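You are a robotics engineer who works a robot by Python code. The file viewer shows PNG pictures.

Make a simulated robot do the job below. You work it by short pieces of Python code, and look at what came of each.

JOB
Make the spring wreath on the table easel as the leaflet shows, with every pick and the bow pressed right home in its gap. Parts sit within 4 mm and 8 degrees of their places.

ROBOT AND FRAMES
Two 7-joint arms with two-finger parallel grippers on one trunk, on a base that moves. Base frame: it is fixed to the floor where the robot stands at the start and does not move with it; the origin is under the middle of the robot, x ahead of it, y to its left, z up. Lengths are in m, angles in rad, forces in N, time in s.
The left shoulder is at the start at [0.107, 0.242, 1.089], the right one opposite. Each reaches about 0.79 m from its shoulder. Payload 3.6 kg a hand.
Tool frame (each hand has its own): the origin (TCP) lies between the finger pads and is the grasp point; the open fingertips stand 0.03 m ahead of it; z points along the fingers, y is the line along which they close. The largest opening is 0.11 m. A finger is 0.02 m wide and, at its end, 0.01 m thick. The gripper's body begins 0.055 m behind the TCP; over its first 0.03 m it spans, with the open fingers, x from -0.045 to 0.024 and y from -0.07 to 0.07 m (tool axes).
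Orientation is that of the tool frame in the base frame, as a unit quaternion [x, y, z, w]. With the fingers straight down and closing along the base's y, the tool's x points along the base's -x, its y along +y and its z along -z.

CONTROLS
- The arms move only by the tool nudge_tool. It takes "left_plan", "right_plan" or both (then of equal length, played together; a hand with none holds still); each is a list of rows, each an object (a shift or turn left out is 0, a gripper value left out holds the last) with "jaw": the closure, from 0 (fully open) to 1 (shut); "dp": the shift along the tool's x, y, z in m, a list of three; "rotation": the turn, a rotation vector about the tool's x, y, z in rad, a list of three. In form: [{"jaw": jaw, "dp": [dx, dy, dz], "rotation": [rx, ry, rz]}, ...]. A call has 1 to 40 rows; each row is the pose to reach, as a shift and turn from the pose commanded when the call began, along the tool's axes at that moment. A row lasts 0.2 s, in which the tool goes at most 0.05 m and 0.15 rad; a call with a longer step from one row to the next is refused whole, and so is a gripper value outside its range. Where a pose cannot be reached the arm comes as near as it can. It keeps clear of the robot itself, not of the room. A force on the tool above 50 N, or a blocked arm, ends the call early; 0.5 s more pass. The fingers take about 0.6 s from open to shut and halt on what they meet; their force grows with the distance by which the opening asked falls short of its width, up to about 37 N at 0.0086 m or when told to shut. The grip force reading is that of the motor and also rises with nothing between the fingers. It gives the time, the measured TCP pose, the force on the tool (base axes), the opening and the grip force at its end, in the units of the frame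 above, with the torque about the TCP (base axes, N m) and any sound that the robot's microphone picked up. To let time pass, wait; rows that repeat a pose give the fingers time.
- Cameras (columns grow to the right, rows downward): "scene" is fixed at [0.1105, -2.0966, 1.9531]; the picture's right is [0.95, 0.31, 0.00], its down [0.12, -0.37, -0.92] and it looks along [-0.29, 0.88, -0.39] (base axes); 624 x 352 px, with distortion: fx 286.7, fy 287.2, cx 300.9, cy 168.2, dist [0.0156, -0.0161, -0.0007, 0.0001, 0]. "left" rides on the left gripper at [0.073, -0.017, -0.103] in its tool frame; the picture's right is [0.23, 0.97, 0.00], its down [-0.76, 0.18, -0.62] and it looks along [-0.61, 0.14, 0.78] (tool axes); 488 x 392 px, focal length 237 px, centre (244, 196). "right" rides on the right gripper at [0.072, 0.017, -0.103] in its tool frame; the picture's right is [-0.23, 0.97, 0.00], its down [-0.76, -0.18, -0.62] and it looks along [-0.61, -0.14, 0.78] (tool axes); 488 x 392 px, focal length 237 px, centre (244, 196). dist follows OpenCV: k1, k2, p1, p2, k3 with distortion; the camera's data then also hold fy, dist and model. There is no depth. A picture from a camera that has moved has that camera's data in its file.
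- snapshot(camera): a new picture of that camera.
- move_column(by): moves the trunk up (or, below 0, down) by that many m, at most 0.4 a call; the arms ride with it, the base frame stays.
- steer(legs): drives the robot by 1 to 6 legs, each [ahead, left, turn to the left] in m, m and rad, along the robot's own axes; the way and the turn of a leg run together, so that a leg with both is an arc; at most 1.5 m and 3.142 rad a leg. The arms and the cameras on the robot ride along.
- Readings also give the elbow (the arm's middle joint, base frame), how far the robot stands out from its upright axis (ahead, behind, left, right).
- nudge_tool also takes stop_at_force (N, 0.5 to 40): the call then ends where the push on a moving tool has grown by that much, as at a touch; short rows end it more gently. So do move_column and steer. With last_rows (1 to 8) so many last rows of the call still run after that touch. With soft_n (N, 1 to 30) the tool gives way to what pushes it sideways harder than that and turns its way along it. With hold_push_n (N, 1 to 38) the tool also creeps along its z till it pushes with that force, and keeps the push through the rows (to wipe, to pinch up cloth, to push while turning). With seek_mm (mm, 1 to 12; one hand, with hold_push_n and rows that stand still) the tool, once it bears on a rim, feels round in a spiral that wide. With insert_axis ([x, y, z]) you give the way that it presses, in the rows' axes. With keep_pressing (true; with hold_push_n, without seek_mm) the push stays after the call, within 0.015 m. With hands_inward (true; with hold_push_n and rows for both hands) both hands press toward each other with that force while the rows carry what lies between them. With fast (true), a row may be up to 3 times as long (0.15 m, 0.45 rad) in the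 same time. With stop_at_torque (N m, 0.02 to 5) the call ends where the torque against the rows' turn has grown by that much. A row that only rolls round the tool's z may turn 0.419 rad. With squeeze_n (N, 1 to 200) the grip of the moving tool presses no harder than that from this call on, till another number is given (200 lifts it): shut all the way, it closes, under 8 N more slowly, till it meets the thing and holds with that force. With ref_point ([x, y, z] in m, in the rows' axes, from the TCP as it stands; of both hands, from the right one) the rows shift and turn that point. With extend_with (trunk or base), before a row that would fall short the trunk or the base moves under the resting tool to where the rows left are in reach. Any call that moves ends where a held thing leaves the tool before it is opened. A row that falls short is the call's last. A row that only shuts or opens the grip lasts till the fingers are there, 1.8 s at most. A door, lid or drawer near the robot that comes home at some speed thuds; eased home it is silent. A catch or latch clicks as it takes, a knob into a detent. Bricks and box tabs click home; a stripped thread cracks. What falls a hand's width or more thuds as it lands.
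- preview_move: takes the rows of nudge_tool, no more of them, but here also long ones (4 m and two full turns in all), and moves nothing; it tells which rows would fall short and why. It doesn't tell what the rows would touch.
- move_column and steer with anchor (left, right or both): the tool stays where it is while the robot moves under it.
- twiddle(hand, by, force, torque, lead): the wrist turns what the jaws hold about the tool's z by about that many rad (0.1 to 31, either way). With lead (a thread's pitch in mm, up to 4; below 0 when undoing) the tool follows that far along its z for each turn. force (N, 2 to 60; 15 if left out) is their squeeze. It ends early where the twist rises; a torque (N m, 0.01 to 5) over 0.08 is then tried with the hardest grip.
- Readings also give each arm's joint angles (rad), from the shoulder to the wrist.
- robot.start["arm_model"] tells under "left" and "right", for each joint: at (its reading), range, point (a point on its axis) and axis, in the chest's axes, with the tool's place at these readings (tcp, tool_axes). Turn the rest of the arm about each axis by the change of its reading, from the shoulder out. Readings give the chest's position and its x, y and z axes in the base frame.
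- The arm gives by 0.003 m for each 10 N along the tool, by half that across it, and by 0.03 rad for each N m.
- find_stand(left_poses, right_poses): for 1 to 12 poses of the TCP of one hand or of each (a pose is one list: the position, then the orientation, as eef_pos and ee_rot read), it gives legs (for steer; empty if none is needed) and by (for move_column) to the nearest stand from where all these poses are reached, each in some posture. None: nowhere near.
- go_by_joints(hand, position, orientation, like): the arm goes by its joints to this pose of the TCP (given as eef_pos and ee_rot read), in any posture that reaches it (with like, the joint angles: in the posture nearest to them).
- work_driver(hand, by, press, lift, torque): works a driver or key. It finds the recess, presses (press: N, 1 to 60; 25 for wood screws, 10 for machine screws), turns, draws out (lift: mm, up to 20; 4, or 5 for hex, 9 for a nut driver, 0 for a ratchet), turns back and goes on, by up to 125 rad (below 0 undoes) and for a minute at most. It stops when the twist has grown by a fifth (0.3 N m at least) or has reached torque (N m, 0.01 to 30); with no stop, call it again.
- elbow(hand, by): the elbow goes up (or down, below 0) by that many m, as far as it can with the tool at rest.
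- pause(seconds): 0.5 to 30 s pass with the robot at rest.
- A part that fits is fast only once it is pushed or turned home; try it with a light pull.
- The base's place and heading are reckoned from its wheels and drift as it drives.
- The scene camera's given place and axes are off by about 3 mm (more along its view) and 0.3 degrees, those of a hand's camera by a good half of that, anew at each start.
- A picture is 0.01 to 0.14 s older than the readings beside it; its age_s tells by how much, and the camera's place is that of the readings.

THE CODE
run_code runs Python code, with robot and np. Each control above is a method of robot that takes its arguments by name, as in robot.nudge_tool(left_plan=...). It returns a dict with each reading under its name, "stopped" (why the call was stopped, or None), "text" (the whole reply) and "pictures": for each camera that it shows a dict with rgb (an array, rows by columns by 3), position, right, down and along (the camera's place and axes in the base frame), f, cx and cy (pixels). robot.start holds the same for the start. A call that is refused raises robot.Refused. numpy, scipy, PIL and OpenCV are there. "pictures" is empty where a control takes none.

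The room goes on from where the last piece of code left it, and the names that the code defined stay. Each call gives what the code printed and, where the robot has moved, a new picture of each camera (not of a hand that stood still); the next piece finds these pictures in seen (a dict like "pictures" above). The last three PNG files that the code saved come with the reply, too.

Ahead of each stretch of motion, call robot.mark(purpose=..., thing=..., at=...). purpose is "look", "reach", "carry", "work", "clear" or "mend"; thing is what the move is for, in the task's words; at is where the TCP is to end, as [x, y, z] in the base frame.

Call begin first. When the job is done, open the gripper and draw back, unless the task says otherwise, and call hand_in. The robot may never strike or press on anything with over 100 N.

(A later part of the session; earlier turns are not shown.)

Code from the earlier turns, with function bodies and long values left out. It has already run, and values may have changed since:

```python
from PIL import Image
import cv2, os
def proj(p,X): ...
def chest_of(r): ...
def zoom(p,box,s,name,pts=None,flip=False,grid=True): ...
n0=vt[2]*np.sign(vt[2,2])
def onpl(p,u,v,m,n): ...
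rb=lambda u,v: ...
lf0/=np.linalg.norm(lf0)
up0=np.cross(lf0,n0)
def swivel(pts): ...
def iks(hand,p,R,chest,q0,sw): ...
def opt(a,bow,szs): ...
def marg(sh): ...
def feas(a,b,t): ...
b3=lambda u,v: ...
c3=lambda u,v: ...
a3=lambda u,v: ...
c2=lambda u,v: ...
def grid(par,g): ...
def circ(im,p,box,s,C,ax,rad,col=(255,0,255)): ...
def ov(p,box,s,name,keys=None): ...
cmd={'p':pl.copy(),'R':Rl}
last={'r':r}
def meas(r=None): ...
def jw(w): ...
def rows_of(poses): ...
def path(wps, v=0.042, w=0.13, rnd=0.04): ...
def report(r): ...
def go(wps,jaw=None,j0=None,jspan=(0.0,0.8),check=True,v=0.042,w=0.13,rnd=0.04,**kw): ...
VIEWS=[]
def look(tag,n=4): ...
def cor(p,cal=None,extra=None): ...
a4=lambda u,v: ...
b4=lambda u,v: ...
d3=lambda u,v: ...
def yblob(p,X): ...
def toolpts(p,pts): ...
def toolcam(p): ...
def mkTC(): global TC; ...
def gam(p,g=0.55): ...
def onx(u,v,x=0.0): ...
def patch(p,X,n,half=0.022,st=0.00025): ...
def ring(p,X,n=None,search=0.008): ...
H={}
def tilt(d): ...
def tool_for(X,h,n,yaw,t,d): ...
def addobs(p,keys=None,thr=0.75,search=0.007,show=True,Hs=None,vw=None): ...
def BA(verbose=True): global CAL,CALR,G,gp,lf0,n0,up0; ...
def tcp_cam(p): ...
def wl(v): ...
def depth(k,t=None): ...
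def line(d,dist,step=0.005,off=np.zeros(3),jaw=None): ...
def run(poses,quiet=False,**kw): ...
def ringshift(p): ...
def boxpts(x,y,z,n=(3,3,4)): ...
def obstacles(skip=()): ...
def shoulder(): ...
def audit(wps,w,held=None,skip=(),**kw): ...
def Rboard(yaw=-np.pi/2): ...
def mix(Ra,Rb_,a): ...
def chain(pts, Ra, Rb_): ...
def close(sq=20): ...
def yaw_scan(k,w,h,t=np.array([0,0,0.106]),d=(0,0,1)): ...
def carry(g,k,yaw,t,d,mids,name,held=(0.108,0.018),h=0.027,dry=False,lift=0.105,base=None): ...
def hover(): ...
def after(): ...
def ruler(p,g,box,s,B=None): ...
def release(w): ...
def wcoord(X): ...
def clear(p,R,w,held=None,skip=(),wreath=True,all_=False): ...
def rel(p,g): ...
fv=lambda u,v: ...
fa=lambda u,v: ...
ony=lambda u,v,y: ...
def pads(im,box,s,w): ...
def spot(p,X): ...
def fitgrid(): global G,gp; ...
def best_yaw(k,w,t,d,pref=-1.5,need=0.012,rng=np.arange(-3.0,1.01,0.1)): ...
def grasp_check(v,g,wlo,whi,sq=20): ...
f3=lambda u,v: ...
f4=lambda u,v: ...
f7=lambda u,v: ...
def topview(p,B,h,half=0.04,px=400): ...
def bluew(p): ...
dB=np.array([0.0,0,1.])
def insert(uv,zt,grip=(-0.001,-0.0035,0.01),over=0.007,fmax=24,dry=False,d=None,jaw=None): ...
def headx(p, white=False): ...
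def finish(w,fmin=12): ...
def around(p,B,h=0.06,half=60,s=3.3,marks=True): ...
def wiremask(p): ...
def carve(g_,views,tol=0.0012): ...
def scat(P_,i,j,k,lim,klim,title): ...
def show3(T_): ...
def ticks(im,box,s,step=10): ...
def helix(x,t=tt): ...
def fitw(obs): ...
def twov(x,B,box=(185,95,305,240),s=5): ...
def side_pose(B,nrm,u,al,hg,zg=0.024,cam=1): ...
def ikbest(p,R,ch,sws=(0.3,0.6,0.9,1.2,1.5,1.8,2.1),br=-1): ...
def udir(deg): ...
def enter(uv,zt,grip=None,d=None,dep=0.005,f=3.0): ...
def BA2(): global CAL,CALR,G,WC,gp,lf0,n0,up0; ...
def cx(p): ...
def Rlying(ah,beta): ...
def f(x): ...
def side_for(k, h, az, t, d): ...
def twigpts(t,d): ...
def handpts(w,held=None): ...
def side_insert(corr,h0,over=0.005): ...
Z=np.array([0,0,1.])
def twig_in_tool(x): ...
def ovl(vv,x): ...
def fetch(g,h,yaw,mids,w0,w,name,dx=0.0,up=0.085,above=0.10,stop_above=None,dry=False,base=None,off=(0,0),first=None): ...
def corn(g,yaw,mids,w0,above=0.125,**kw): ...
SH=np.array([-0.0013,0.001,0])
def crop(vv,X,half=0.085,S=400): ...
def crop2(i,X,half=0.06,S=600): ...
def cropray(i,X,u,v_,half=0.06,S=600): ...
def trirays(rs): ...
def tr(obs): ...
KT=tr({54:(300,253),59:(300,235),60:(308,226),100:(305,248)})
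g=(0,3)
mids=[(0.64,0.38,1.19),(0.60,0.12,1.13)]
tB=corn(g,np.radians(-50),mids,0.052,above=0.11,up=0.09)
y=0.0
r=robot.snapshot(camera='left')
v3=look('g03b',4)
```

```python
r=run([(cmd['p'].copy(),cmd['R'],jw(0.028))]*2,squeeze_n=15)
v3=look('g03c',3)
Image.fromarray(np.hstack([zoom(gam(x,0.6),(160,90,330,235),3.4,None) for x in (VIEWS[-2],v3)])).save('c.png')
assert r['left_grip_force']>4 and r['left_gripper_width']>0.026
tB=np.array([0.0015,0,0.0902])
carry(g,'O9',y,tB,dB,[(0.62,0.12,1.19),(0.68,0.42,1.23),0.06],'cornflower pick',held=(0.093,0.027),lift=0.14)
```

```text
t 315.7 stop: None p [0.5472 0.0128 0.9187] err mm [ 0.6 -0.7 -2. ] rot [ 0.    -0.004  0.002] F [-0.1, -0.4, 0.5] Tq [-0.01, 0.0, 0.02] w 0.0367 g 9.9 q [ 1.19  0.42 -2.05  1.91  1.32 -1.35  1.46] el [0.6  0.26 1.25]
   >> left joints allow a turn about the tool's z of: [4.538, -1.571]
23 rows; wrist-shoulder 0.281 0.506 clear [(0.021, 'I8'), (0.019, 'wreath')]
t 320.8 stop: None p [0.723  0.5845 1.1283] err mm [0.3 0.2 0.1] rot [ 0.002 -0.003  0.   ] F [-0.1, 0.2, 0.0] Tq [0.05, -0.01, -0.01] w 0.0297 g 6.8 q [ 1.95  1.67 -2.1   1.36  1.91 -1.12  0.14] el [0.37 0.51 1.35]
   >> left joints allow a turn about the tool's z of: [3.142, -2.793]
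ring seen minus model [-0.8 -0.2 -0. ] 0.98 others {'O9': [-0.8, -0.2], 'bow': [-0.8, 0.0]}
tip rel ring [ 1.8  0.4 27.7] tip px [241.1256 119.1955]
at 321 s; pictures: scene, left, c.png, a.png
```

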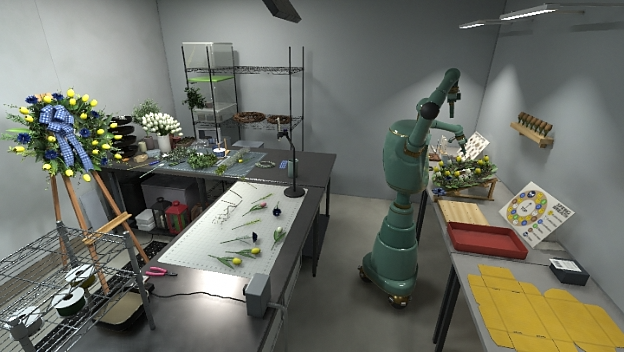

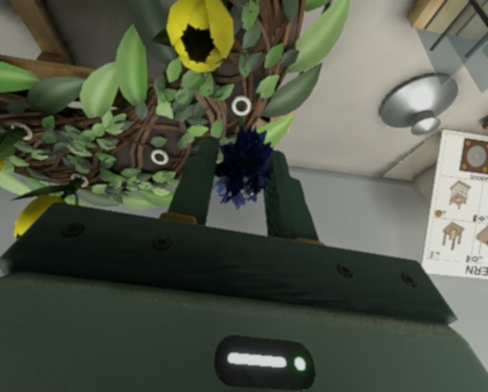

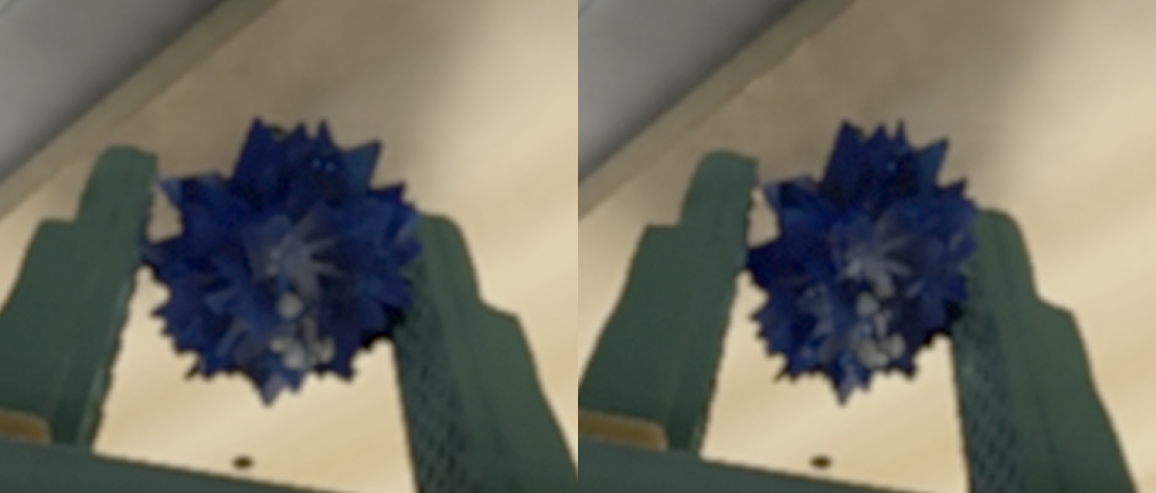

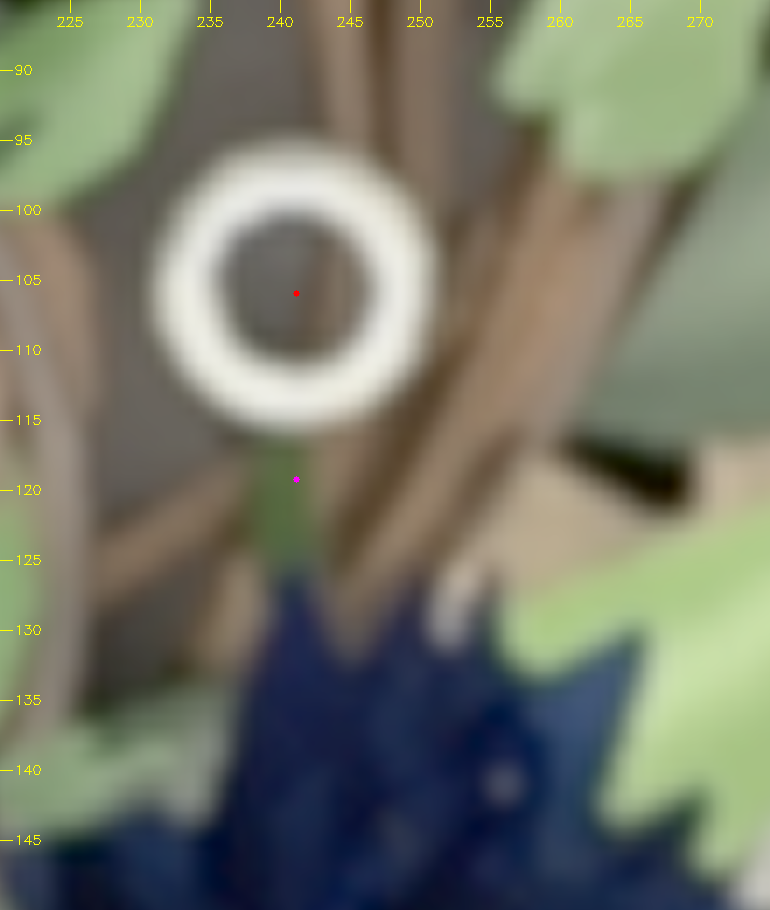

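```python
insert((240.2,119.0),0.0902,d=(-0.035,-0.01,1),over=0.0075,jaw=jw(0.0235))
finish(0.058,9)
```

```text
tip [ 1.5 -0.8 90.2] dir [-0.035 -0.01   0.999] err [ -1.7   0.3 -27.7] turn [0.009 0.035 0.005]
t 324.3 stop: None p [0.7509 0.5856 1.0725] err mm [-0.8 -0.3  6.2] rot [ 0.005 -0.01   0.006] F [-6.0, 0.0, 12.3] Tq [0.01, 0.04, 0.03] w 0.0269 g 11.6 q [ 1.74  1.45 -2.21  1.14  2.09 -0.86 -0.02] el [0.43 0.49 1.36]
   >> left joints allow a turn about the tool's z of: [2.967, -2.967]
depth mm 34.8 35.3 F [-0.5  0.5 13.7] rings {'bow': [-1.0, 1.0]}
t 324.7 stop: None p [0.7494 0.5847 1.0721] err mm [-3.  -1.2  7.6] rot [ 0.005 -0.01   0.006] F [-5.5, 0.2, 13.2] Tq [0.04, 0.03, 0.0] w 0.0268 g 12.0 q [ 1.74  1.45 -2.22  1.14  2.09 -0.85 -0.02] el [0.43 0.49 1.36]
   >> left joints allow a turn about the tool's z of: [2.967, -2.967]
depth mm 36.4 35.0 F [ 0.4  0.6 14.3] rings {'bow': [-1.3, 2.0]}
NOT HOME YET
at 325 s; pictures: scene, left, b.png
```

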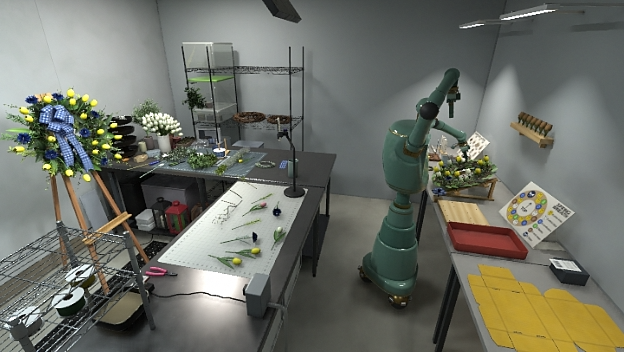

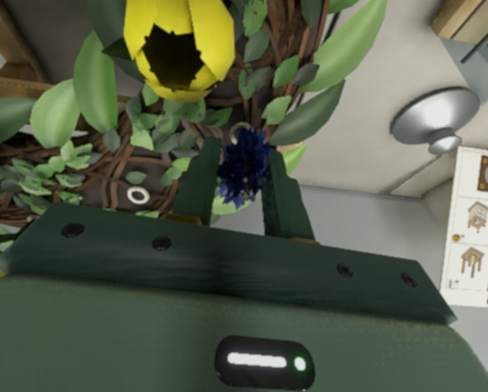

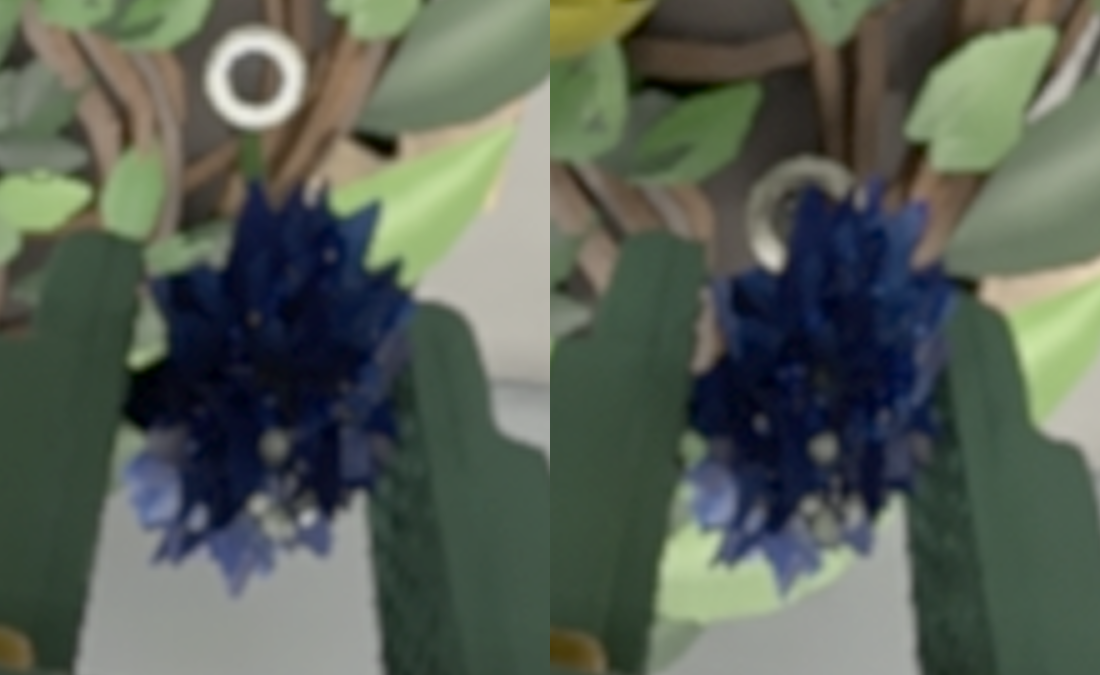

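```python
r=run(line(-n0,0.0035,step=0.002)); after()
```

```text
t 325.4 stop: None p [0.7526 0.5846 1.0688] err mm [-1.3 -1.5  7.5] rot [ 0.005 -0.01   0.006] F [-6.5, 0.0, 14.2] Tq [0.02, 0.02, -0.01] w 0.0267 g 11.5 q [ 1.73  1.44 -2.22  1.13  2.1  -0.84 -0.04] el [0.43 0.49 1.36]
   >> left joints allow a turn about the tool's z of: [2.967, -3.142]
depth mm 39.4 39.3 F [-0.1  0.5 15.6] rings {'bow': [-1.0, -1.0]}
at 325 s; pictures: scene, left, b.png
```

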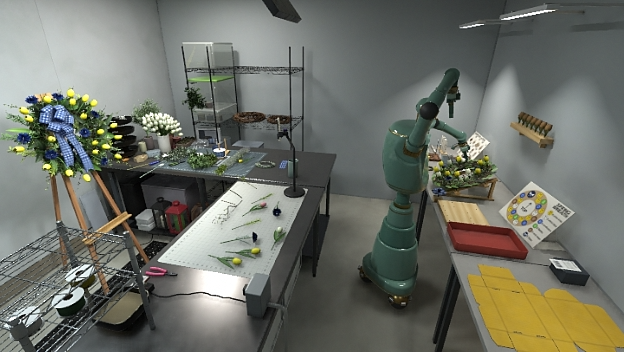

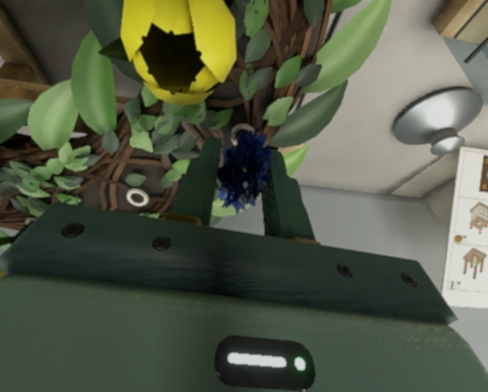

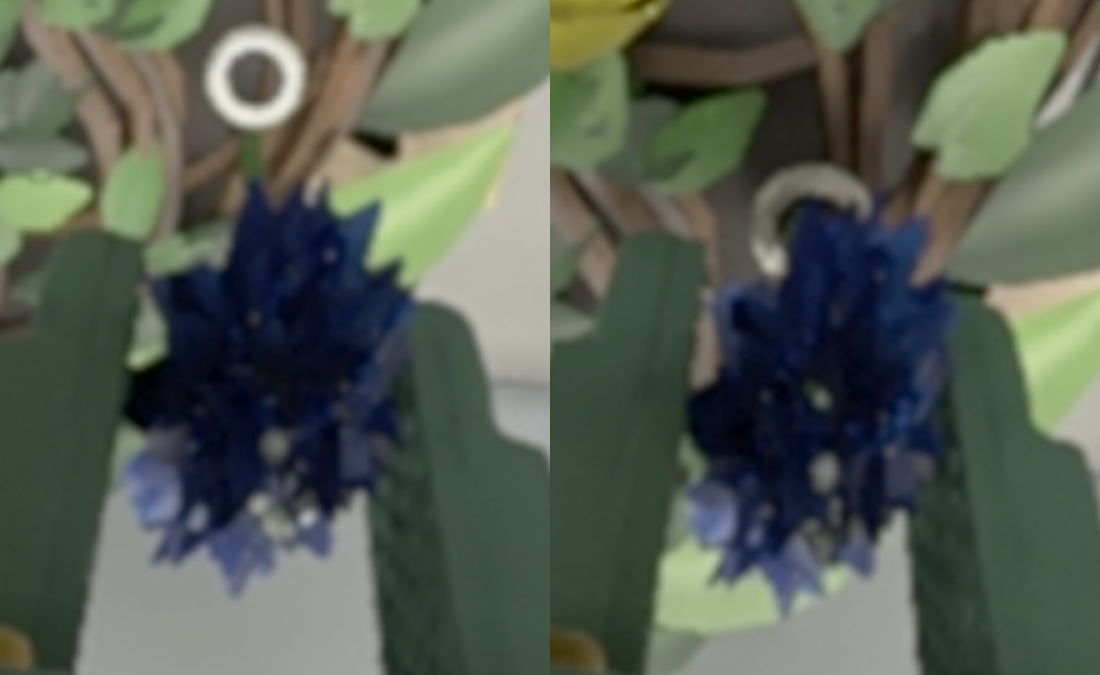

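```python
j=jw(0.0195); p0=cmd['p'].copy(); R=cmd['R']
r=run([(p0,R,j),(p0,R,j),(p0,R,j),(p0-0.002*n0,R,j),(p0-0.004*n0,R,j)],squeeze_n=19)
print([l for l in r['text'].split('\n') if 'heard' in l])
after()
```

```text
t 326.7 stop: None p [0.7514 0.5846 1.0679] err mm [-4.1 -1.6 10.2] rot [ 0.01  -0.014  0.003] F [-9.0, 0.8, 21.0] Tq [0.04, 0.05, -0.01] w 0.0249 g 16.5 q [ 1.72  1.43 -2.21  1.12  2.11 -0.83 -0.04] el [0.43 0.49 1.36]
   >> left joints allow a turn about the tool's z of: [2.967, -3.142]
[]
depth mm 39.6 39.6 F [ 0.4  1.5 22.8] rings {'bow': [-1.0, -0.3]}
at 327 s; pictures: scene, b.png
```

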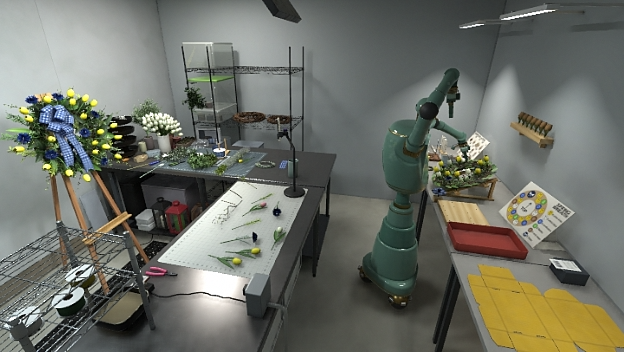

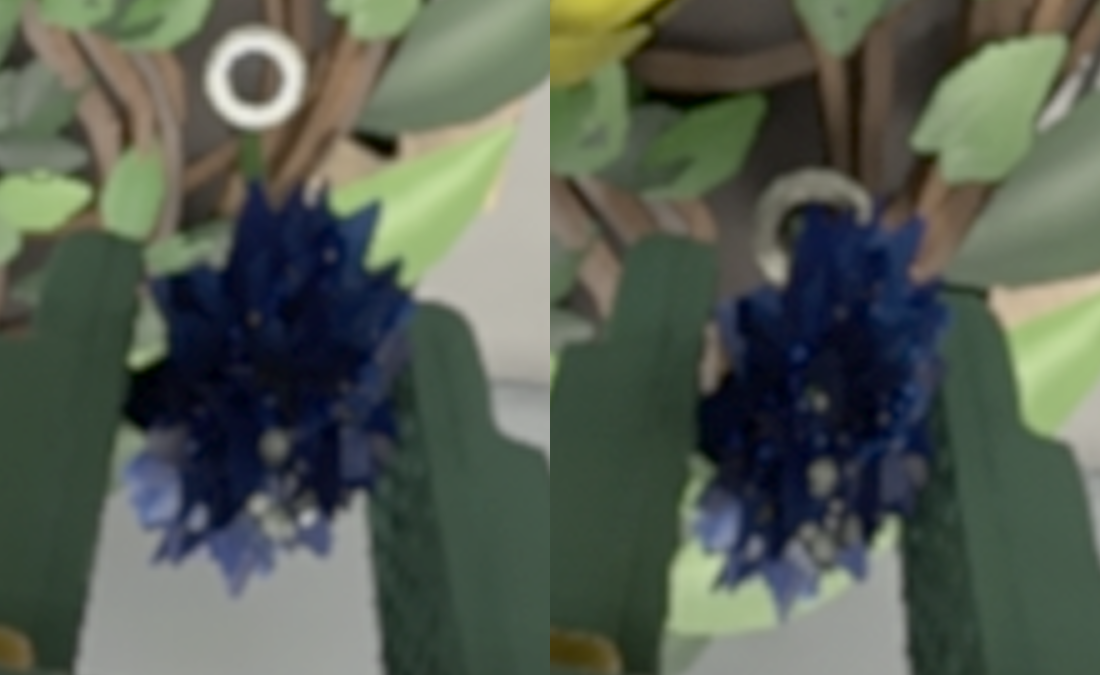

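```python
robot.mark(purpose='work',thing='cornflower pick, light pull to check it',at=(cmd['p']+0.014*n0).tolist())
r=run(line(n0,0.0145,step=0.004)); print([l for l in r['text'].split('\n') if 'heard' in l])
after()
Image.fromarray(np.hstack([zoom(gam(cor(x),0.6),(190,90,300,225),5,None) for x in (VIEWS[-2],VIEWS[-1])])).save('b.png')
```

```text
t 327.7 stop: None p [0.7527 0.5855 1.0677] err mm [ 3.1 -0.2 -3.2] rot [ 0.007 -0.008 -0.002] F [1.6, 0.1, -8.1] Tq [-0.01, -0.07, 0.02] w 0.0249 g 16.2 q [ 1.74  1.46 -2.2   1.16  2.07 -0.85 -0.02] el [0.43 0.49 1.37]
   >> left joints allow a turn about the tool's z of: [2.967, -2.967]
   >> heard: snap
['heard: snap']
depth mm 38.9 40.4 F [-1.8 -0.  -8.1] rings {'bow': [0.5, -0.5]}
at 328 s; pictures: scene, right, b.png
```

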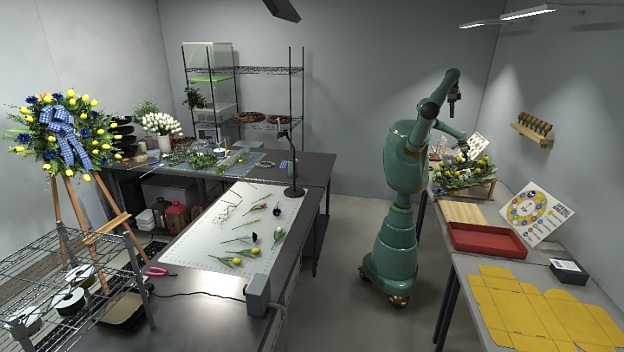

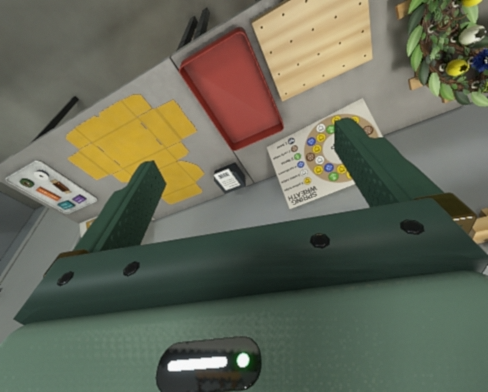

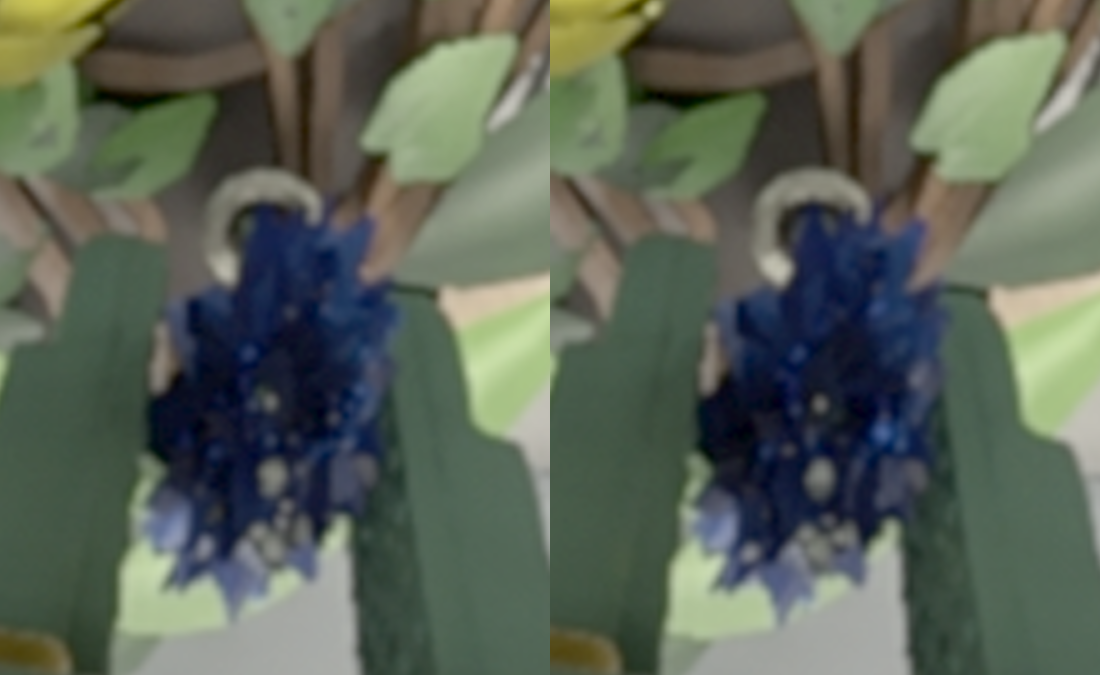

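```python
robot.mark(purpose='work',thing='cornflower pick into its gap',at=(cmd['p']-0.0035*n0).tolist())
r=run(line(-n0,0.0105,step=0.004)); print([l for l in r['text'].split('\n') if 'heard' in l])
after()
Image.fromarray(np.hstack([zoom(gam(cor(x),0.6),(190,90,300,225),5,None) for x in (VIEWS[-2],VIEWS[-1])])).save('c.png')
release(0.058); print([l for l in last['r']['text'].split('\n') if 'heard' in l])
```

```text
t 328.6 stop: None p [0.7528 0.5857 1.0673] err mm [-1.1 -0.4  6. ] rot [ 0.001 -0.008 -0.001] F [-7.6, -1.6, 11.3] Tq [-0.05, 0.06, 0.0] w 0.0249 g 16.5 q [ 1.71  1.44 -2.2   1.12  2.12 -0.84 -0.05] el [0.43 0.49 1.36]
   >> left joints allow a turn about the tool's z of: [2.967, -3.142]
[]
depth mm 39.4 40.8 F [-2.4 -1.  13.5] rings {'bow': [0.2, -0.3]}
t 329.5 stop: None p [0.7526 0.5858 1.0681] err mm [ 1.  -0.1  1.6] rot [ 0.003 -0.008 -0.   ] F [-0.8, -0.9, 0.3] Tq [0.0, 0.02, 0.02] w 0.0578 g 0.0 q [ 1.72  1.44 -2.2   1.14  2.1  -0.84 -0.04] el [0.43 0.49 1.36]
   >> left joints allow a turn about the tool's z of: [2.967, -2.967]
resync [ 1.5 -0.6  1.4]
[]
at 330 s; pictures: scene, left, c.png, b.png
```

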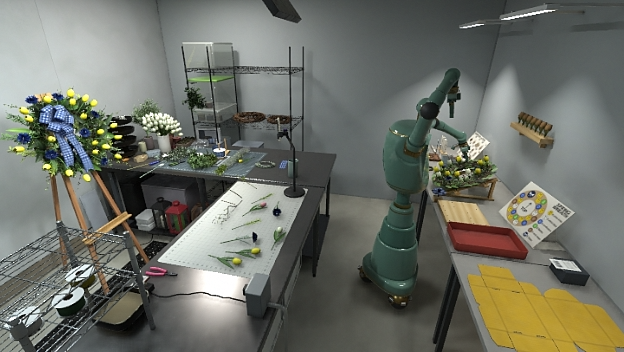

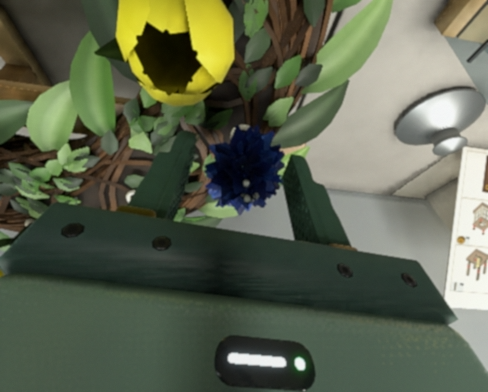

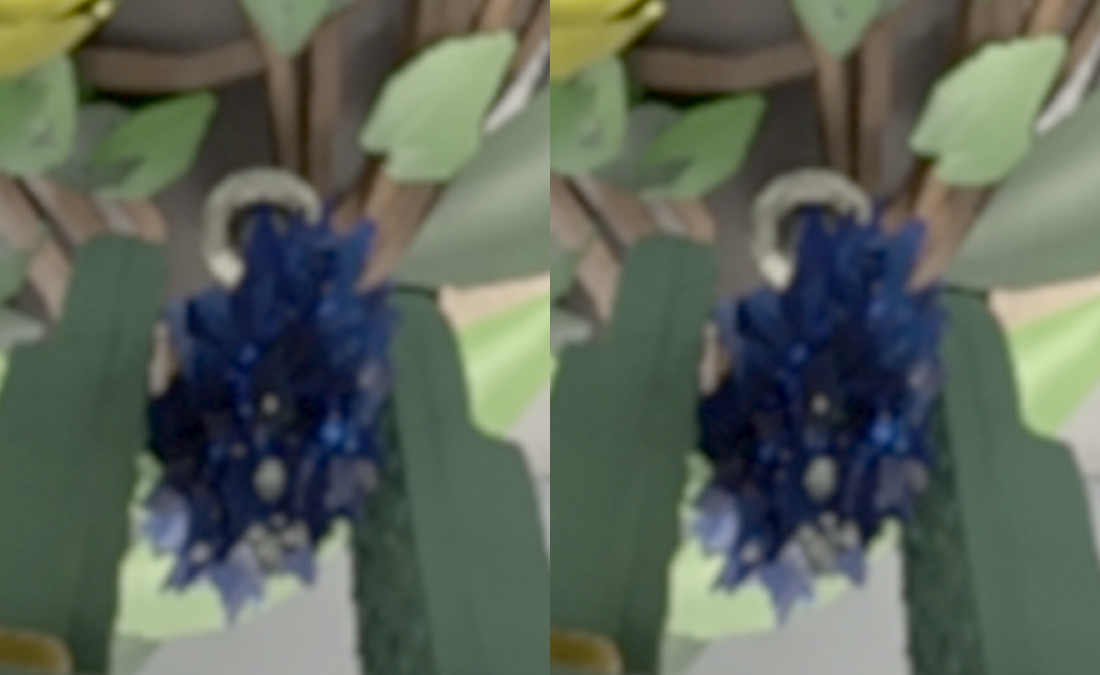

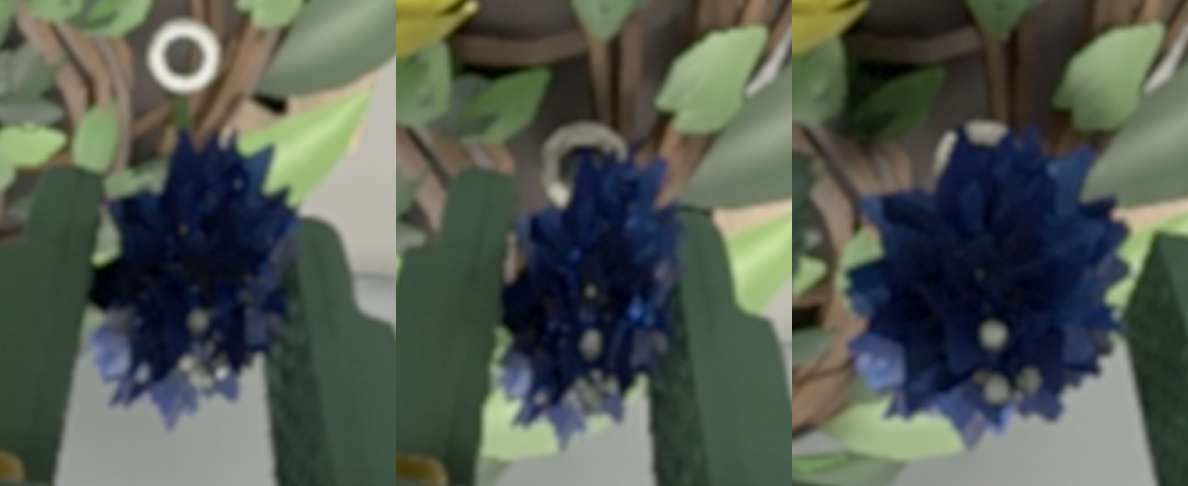

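```python
print(up0,lf0,n0)
KN=KT+SH; BB=np.array([KN[0],KN[1],0.857])
for yw in (0,-30,-60,-90,-120):
    Rg_=Rboard(np.radians(yw)); pg=KN+[0,0,0.012]
    print(yw,[clear(pg+[0,0,dz],Rg_,0.032,skip=('bowp',),all_=True)[:2] for dz in (0,0.035,0.08)])
Rg=Rboard(np.radians(-60)); print(Rg.as_matrix().round(3))
ch=chest_of(last['r']); print(ikbest(KN+[0,0,0.012],Rg,ch),ikbest(KN+[0,0,0.08],Rg,ch))
```

```text
[0.9104 0.0741 0.4069] [-0.0811  0.9967  0.    ] [-0.4056 -0.033   0.9135]
0 [[(0.013, 'O4'), (0.06, 'wreath')], [(0.029, 'O4'), (0.065, 'I3')], [(0.061, 'O4'), (0.069, 'I3')]]
-30 [[(0.026, 'O4'), (0.055, 'wreath')], [(0.035, 'O4'), (0.047, 'O3')], [(0.045, 'O3'), (0.06, 'O4')]]
-60 [[(0.024, 'O4'), (0.055, 'wreath')], [(0.033, 'O4'), (0.058, 'O3')], [(0.057, 'O3'), (0.059, 'O4')]]
-90 [[(0.031, 'O4'), (0.059, 'I4')], [(0.055, 'O4'), (0.056, 'O3')], [(0.054, 'O3'), (0.069, 'O4')]]
-120 [[(0.01, 'O4'), (0.047, 'I3')], [(0.042, 'I3'), (0.042, 'O4')], [(0.058, 'O3'), (0.065, 'I3')]]
[[-0.568  0.823  0.   ]
 [ 0.823  0.568  0.   ]
 [ 0.     0.    -1.   ]]
[(0.29, 1.8, [1.2, 0.9, -2.1, 2.2, 1.1, -1.3, 1.1])] [(0.11, 1.8, [1.4, 1.0, -2.1, 2.4, 1.3, -1.4, 1.2])]
at 330 s; pictures: none, as the robot has not moved
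```

```python
phov=KN+[0,0,0.046]
wps=chain([cmd['p']+0.09*n0,np.array([0.64,0.37,1.175]),np.array([0.58,0.14,1.105]),phov+[0.012,-0.003,0.04]],cmd['R'],Rg)+[(phov,Rg)]
audit(wps,0.045,skip=('O9','bowp'),rnd=0.03); go(wps,check='only',rnd=0.03)
```

```text
19 rows; wrist-shoulder 0.26 0.531 clear []
19 every row is in reach
at 330 s; pictures: scene
```

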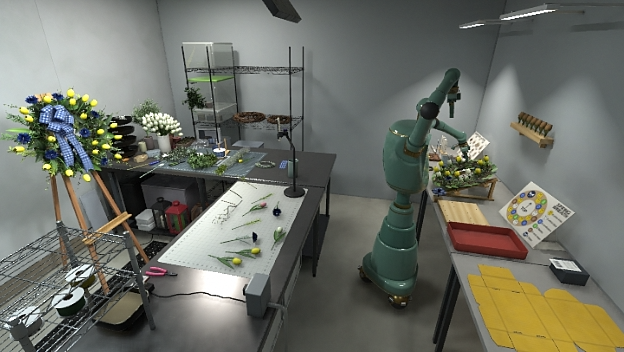

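```python
robot.mark(purpose='reach',thing='bow',at=(KN+[0,0,0.012]).tolist())
go(wps,jaw=jw(0.031),j0=jw(0.058),jspan=(0.3,0.7),rnd=0.03)
vb=look('preBow',6); pc,Rc=tcp_cam(vb); print('cam-cmd',np.round((pc-cmd['p'])*1e3,1))
c=cor(vb); box=(140,50,350,235); s=5
im=zoom(gam(c,0.6),box,s,None)
circ=KN+0.011*np.array([[np.cos(a),np.sin(a),0] for a in np.linspace(0,2*np.pi,40)])
cv2.polylines(im,[((proj(c,circ)-box[:2])*s).astype(np.int32)],False,(255,0,255),1)
Image.fromarray(im).save('a.png')
```

```text
t 333.9 stop: None p [0.521  0.1498 0.9707] err mm [-1.6 -0.7 -1.9] rot [ 0.002 -0.01   0.002] F [-0.9, -0.2, 0.6] Tq [0.0, -0.01, 0.01] w 0.0311 g 0.1 q [ 1.25  0.96 -2.08  2.32  1.21 -1.4   1.16] el [0.54 0.41 1.29]
   >> left joints allow a turn about the tool's z of: [4.363, -1.92]
cam-cmd [-1.  -0.8 -2.7]
at 334 s; pictures: scene, left, a.png
```

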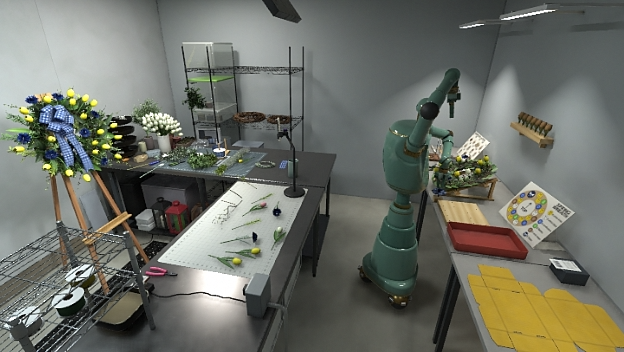

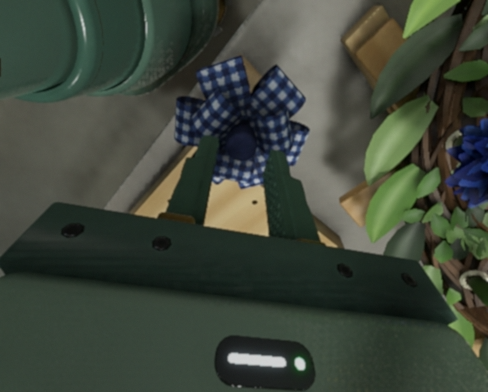

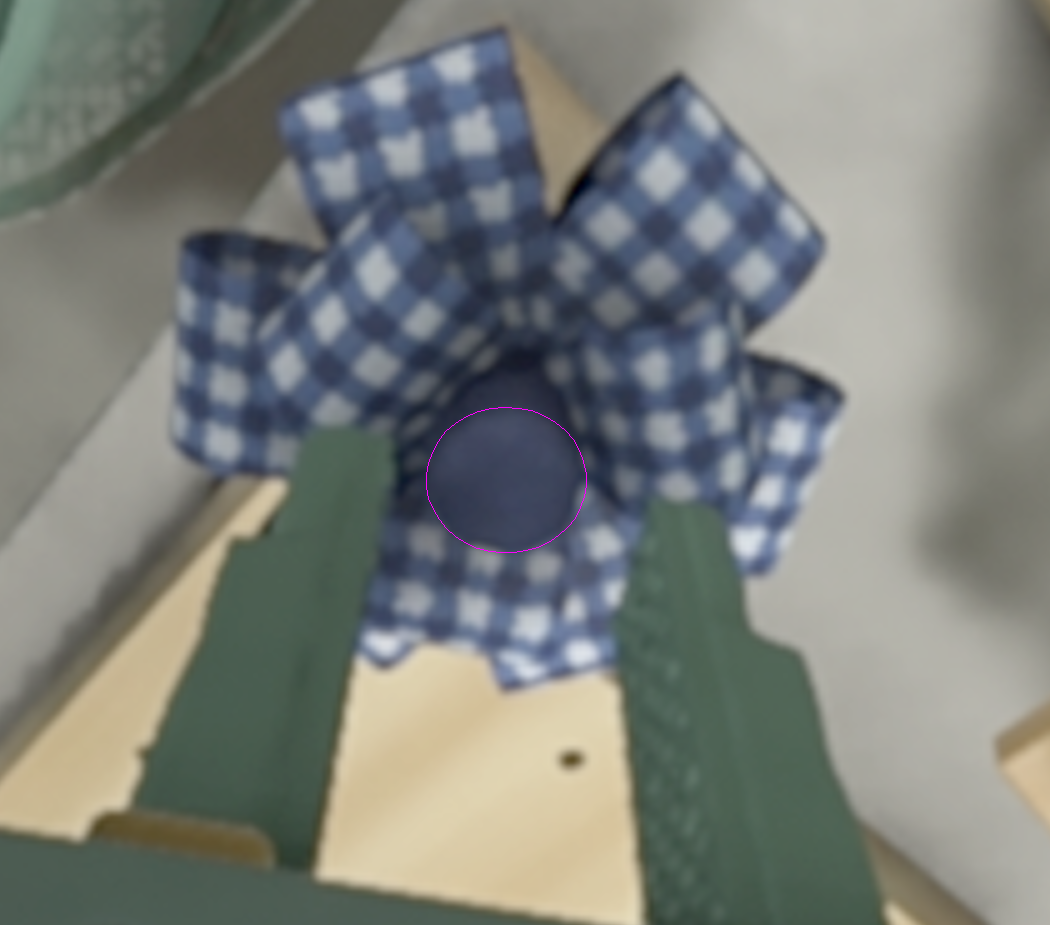

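```python
kt=Rc.inv().apply(KN-pc); print('knot top in tool',np.round(kt*1e3,1))
p0=cmd['p'].copy(); lat=Rg.apply([kt[0],kt[1],0]); dz=kt[2]+0.0005-0.012
N=7; ps=[(p0+lat*min(1,(i+1)/2)-np.array([0,0,dz])*(i+1)/N,Rg,None) for i in range(N)]
r=run(ps,stop_at_force=2.0)
vb2=look('atBow',5); pc,Rc=tcp_cam(vb2); print('cam-cmd',np.round((pc-cmd['p'])*1e3,1),'knot top in tool',np.round(Rc.inv().apply(KN-pc)*1e3,1))
c=cor(vb2); im=zoom(gam(c,0.6),box,s,None); cv2.polylines(im,[((proj(c,circ)-box[:2])*s).astype(np.int32)],False,(255,0,255),1); Image.fromarray(im).save('a.png')
```

```text
knot top in tool [ 0.2  0.9 43.3]
t 335.5 stop: stopped in row 6 (left hand): the force on the tool changed by as much as was asked; the commanded pose now lies on the row's line, as far along as the tool got p [0.5236 0.1507 0.9523] err mm [ 0.5 -0.3  0. ] rot [ 0.004 -0.009  0.002] F [-0.6, -1.6, 0.1] Tq [0.0, 0.01, -0.04] w 0.0311 g 0.1 q [ 1.2   0.94 -2.08  2.27  1.17 -1.36  1.14] el [0.54 0.41 1.28]
   >> left joints allow a turn about the tool's z of: [4.363, -1.92]
   >> stopped in row 6 (left hand): the force on the tool changed by as much as was asked; the commanded pose now lies on the row's line, as far along as the tool got
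cam-cmd [-0.  -0.7  0.5] knot top in tool [ 0.5 -0.5 26.3]
at 335 s; pictures: scene, left, a.png
```

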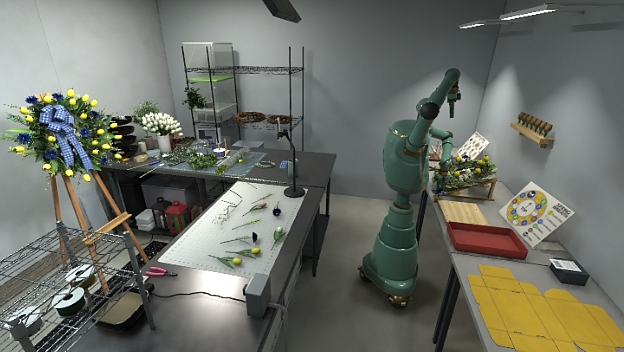

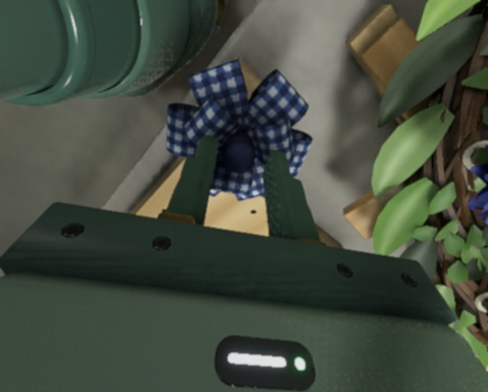

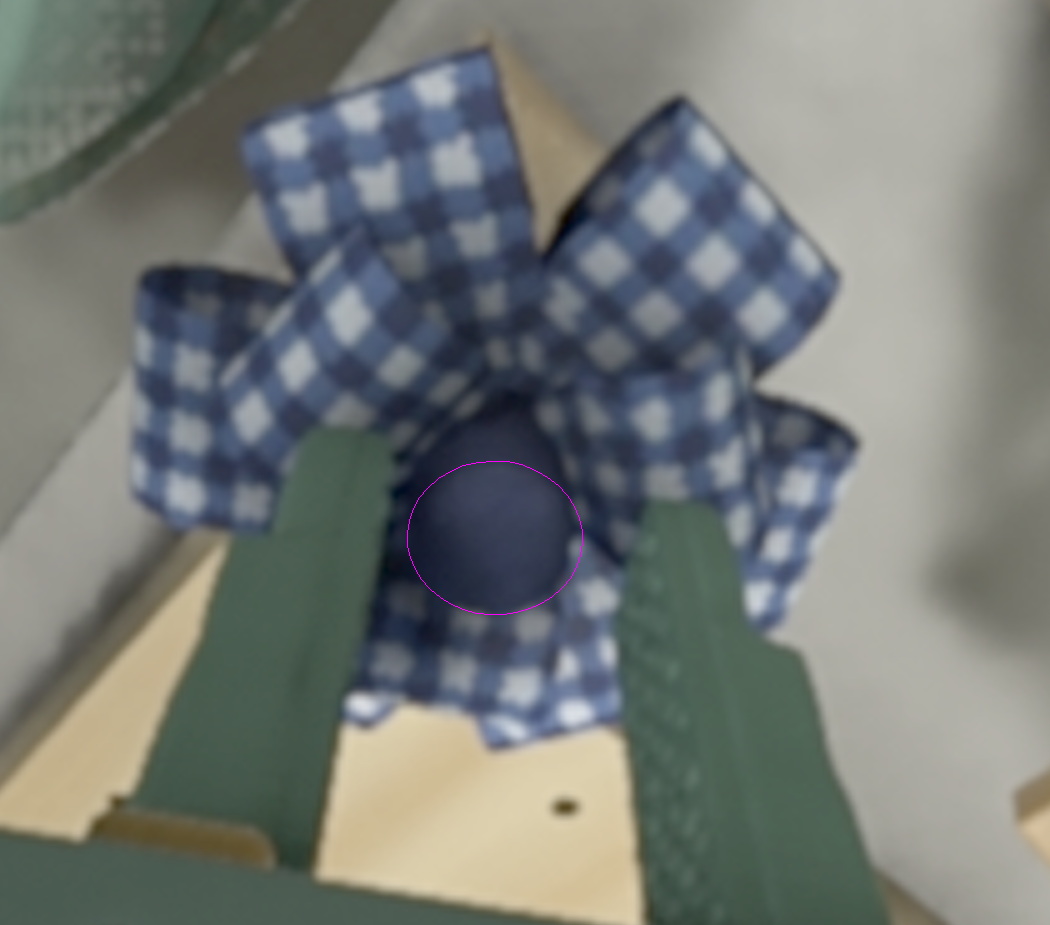

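```python
p0=cmd['p'].copy(); j=jw(0.027)
ps=[(p0-np.array([0,0,0.003*(i+1)]),Rg,j) for i in range(4)]
r=run(ps,stop_at_force=3.0)
vb3=look('atBow2',5); pc,Rc=tcp_cam(vb3); print('cam-cmd',np.round((pc-cmd['p'])*1e3,1),'knot top in tool',np.round(Rc.inv().apply(KN-pc)*1e3,1))
c=cor(vb3); im=zoom(gam(c,0.6),box,s,None); cv2.polylines(im,[((proj(c,circ)-box[:2])*s).astype(np.int32)],False,(255,0,255),1); Image.fromarray(im).save('a.png')
```

```text
t 336.5 stop: stopped in row 3 (left hand): the force on the tool changed by as much as was asked; the commanded pose now lies on the row's line, as far along as the tool got p [0.5243 0.151  0.9515] err mm [ 1.2 -0.   0. ] rot [ 0.003 -0.008  0.002] F [-0.3, 0.2, 0.7] Tq [0.05, -0.01, -0.02] w 0.0269 g 0.0 q [ 1.2   0.94 -2.08  2.26  1.16 -1.36  1.13] el [0.54 0.41 1.28]
   >> left joints allow a turn about the tool's z of: [4.363, -1.92]
   >> stopped in row 3 (left hand): the force on the tool changed by as much as was asked; the commanded pose now lies on the row's line, as far along as the tool got
cam-cmd [ 1.5 -0.3 -0. ] knot top in tool [ 1.  -2.  24.9]
at 337 s; pictures: scene, left, a.png
```

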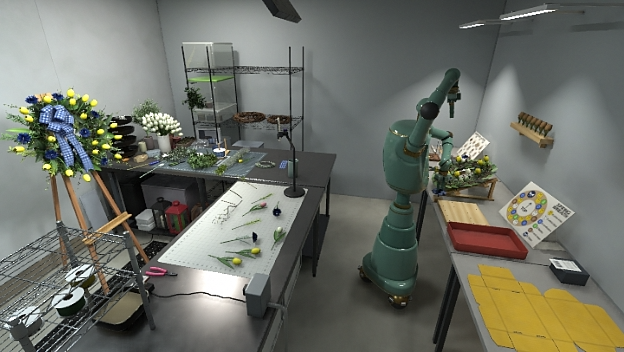

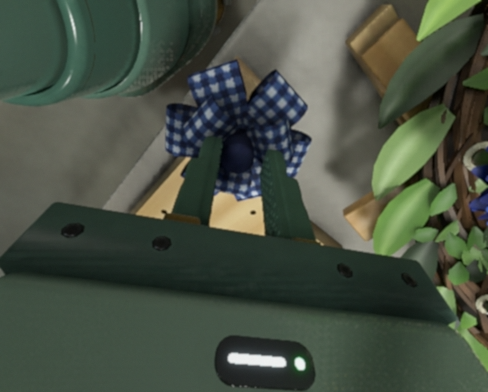

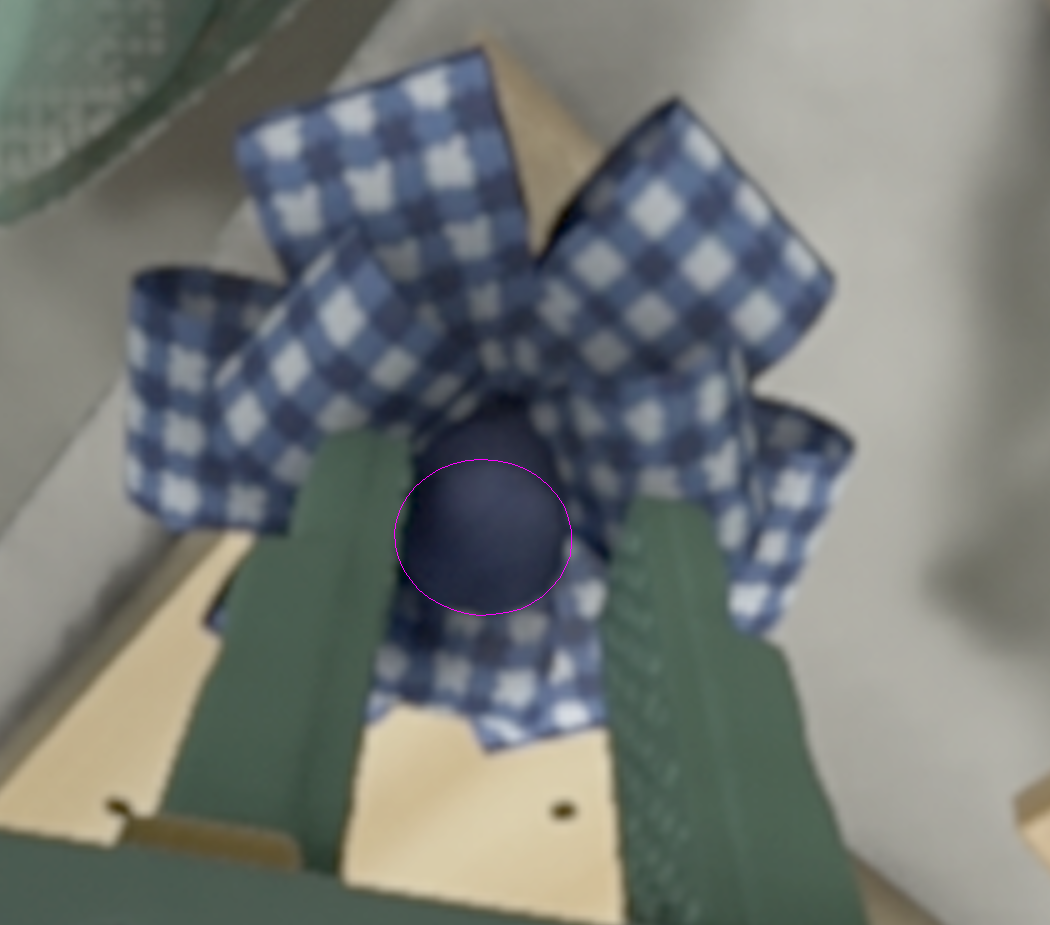

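```python
def zpx(u,v_): return (140+u/5,50+v_/5)
# loop-end corners seen from above (hover view), for several assumed heights
c=cor(vb); pcb,Rcb=tcp_cam(vb)
pts={'L top':(182,238),'L bot':(172,440),'R top':(846,397),'R bot':(768,574),'UL a':(279,112),'UL b':(505,28),'UR a':(680,72),'UR b':(826,242)}
for zz in (0.895,0.900,0.905):
    print(zz,{k_:np.round(Rg.inv().apply(onpl(c,*zpx(*uv),np.array([0,0,zz]),Z)-KN)[:2]*1e3,1).tolist() for k_,uv in pts.items()})
# front loop's end corners from the earlier oblique views
for o in ({54:(250,556),59:(182,520),60:(210,520)},{54:(410,543),59:(348,534),60:(378,521)},{54:(145,510),59:(110,462),60:(130,472)},{59:(450,498),60:(470,480)}):
    X=tr(o); print('  r',np.round(np.linalg.norm((X-KT)[:2]),4),'az',np.round(np.degrees(np.arctan2(*(X-KT)[[1,0]])),1))
for zz in (0.95,0.93,0.915): print(zz,clear(np.r_[KN[:2],zz],Rg,0.11,skip=('bowp',),all_=True))
for yy in np.arange(-3.0,1.01,0.25): print(round(yy,2),clear(*tool_for(H['bow'],-0.033,n0,yy,np.array([0,0,0.088]),np.array([0,0,1.])),0.11,wreath=False,all_=True)[:2])
```

```text
0.895 {'L top': [11.8, -51.2], 'L bot': [-20.5, -51.0], 'R top': [11.1, 52.7], 'R bot': [-22.5, 52.3], 'UL a': [31.6, -39.2], 'UL b': [48.4, -11.3], 'UR a': [48.8, 12.7], 'UR b': [32.6, 40.4]}
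0.9 {'L top': [13.5, -50.2], 'L bot': [-17.9, -50.0], 'R top': [12.9, 50.8], 'R bot': [-19.8, 50.4], 'UL a': [32.8, -38.6], 'UL b': [49.1, -11.5], 'UR a': [49.5, 11.9], 'UR b': [33.8, 38.8]}
0.905 {'L top': [15.2, -49.2], 'L bot': [-15.3, -49.1], 'R top': [14.6, 48.9], 'R bot': [-17.1, 48.5], 'UL a': [34.0, -37.9], 'UL b': [49.8, -11.6], 'UR a': [50.2, 11.1], 'UR b': [34.9, 37.2]}
[0.5352 0.1983 0.8962] [0.4, 0.1, 0.4]
  r 0.0501 az 76.9
[0.5049 0.1973 0.8987] [1.0, 1.0, 0.1]
  r 0.0514 az 111.7
[0.5542 0.1847 0.892 ] [1.9, 0.4, 1.6]
  r 0.0465 az 49.3
[0.4883 0.1759 0.889 ] [0.1, 0.1]
  r 0.0443 az 143.4
0.95 [(0.023, 'O4'), (0.026, 'wreath'), (0.066, 'O3')]
0.93 [(0.016, 'wreath'), (0.025, 'O4'), (0.073, 'O3')]
0.915 [(0.017, 'wreath'), (0.023, 'O4'), (0.079, 'O5')]
-3.0 [(0.013, 'O0'), (0.024, 'O9')]
-2.75 [(0.007, 'O0'), (0.008, 'O9')]
-2.5 [(0.001, 'O9'), (0.007, 'O0')]
-2.25 [(0.001, 'O9'), (0.012, 'O0')]
-2.0 [(0.007, 'O9'), (0.012, 'O0')]
-1.75 [(0.017, 'O0'), (0.022, 'O9')]
-1.5 [(0.029, 'O0'), (0.039, 'I8')]
-1.25 [(0.036, 'O0'), (0.044, 'I8')]
-1.0 [(0.038, 'O0'), (0.042, 'I8')]
-0.75 [(0.034, 'I0'), (0.034, 'O0')]
-0.5 [(0.025, 'O0'), (0.031, 'I0')]
-0.25 [(0.014, 'O0'), (0.037, 'I0')]
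0.0 [(0.012, 'O0'), (0.034, 'O9')]
0.25 [(0.009, 'O0'), (0.016, 'O9')]
0.5 [(0.003, 'O9'), (0.007, 'O0')]
0.75 [(0.002, 'O9'), (0.007, 'O0')]
1.0 [(0.002, 'O9'), (0.016, 'O0')]
at 337 s; pictures: none, as the robot has not moved
```

```python
p0=cmd['p'].copy(); lat=Rg.apply([0.0003,-0.0012,0])
robot.mark(purpose='reach',thing='bow',at=[float(KN[0]),float(KN[1]),0.917])
pu=p0+lat+[0,0,0.005]
r=run([(p0+[0,0,0.005],Rg,jw(0.03)),(pu,Rg,jw(0.07)),(pu,Rg,0.0),(pu,Rg,0.0)])
assert r['left_gripper_width']>0.107
dz=pu[2]-0.9175; N=8
r=run([(pu-np.array([0,0,dz])*(i+1)/N,Rg,None) for i in range(N)],stop_at_force=2.5)
vb4=look('atBow3',5); pc,Rc=tcp_cam(vb4); print('cam-cmd',np.round((pc-cmd['p'])*1e3,1),'knot top in tool',np.round(Rc.inv().apply(KN-pc)*1e3,1))
box=(110,50,380,240); s=4
c=cor(vb4); im=zoom(gam(c,0.6),box,s,None); cv2.polylines(im,[((proj(c,circ)-box[:2])*s).astype(np.int32)],False,(255,0,255),1); Image.fromarray(im).save('a.png')
```

```text
t 337.6 stop: None p [0.5211 0.1497 0.9571] err mm [-0.8 -0.9  0.6] rot [ 0.002 -0.01   0.001] F [0.2, -0.9, -0.7] Tq [-0.02, -0.01, -0.01] w 0.1099 g 0.1 q [ 1.21  0.95 -2.08  2.28  1.18 -1.37  1.14] el [0.54 0.41 1.28]
   >> left joints allow a turn about the tool's z of: [4.363, -1.92]
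t 339.6 stop: None p [0.5213 0.1504 0.9178] err mm [-0.6 -0.2  0.3] rot [ 0.003 -0.008  0.001] F [-0.5, 0.5, 0.3] Tq [0.01, -0.02, -0.01] w 0.1099 g 0.0 q [ 1.12  0.9  -2.08  2.16  1.08 -1.29  1.11] el [0.53 0.4  1.26]
   >> left joints allow a turn about the tool's z of: [4.363, -1.92]
cam-cmd [ 0.7 -1.1 -0.6] knot top in tool [ 0.8  0.6 -9.6]
at 340 s; pictures: scene, left, a.png
```

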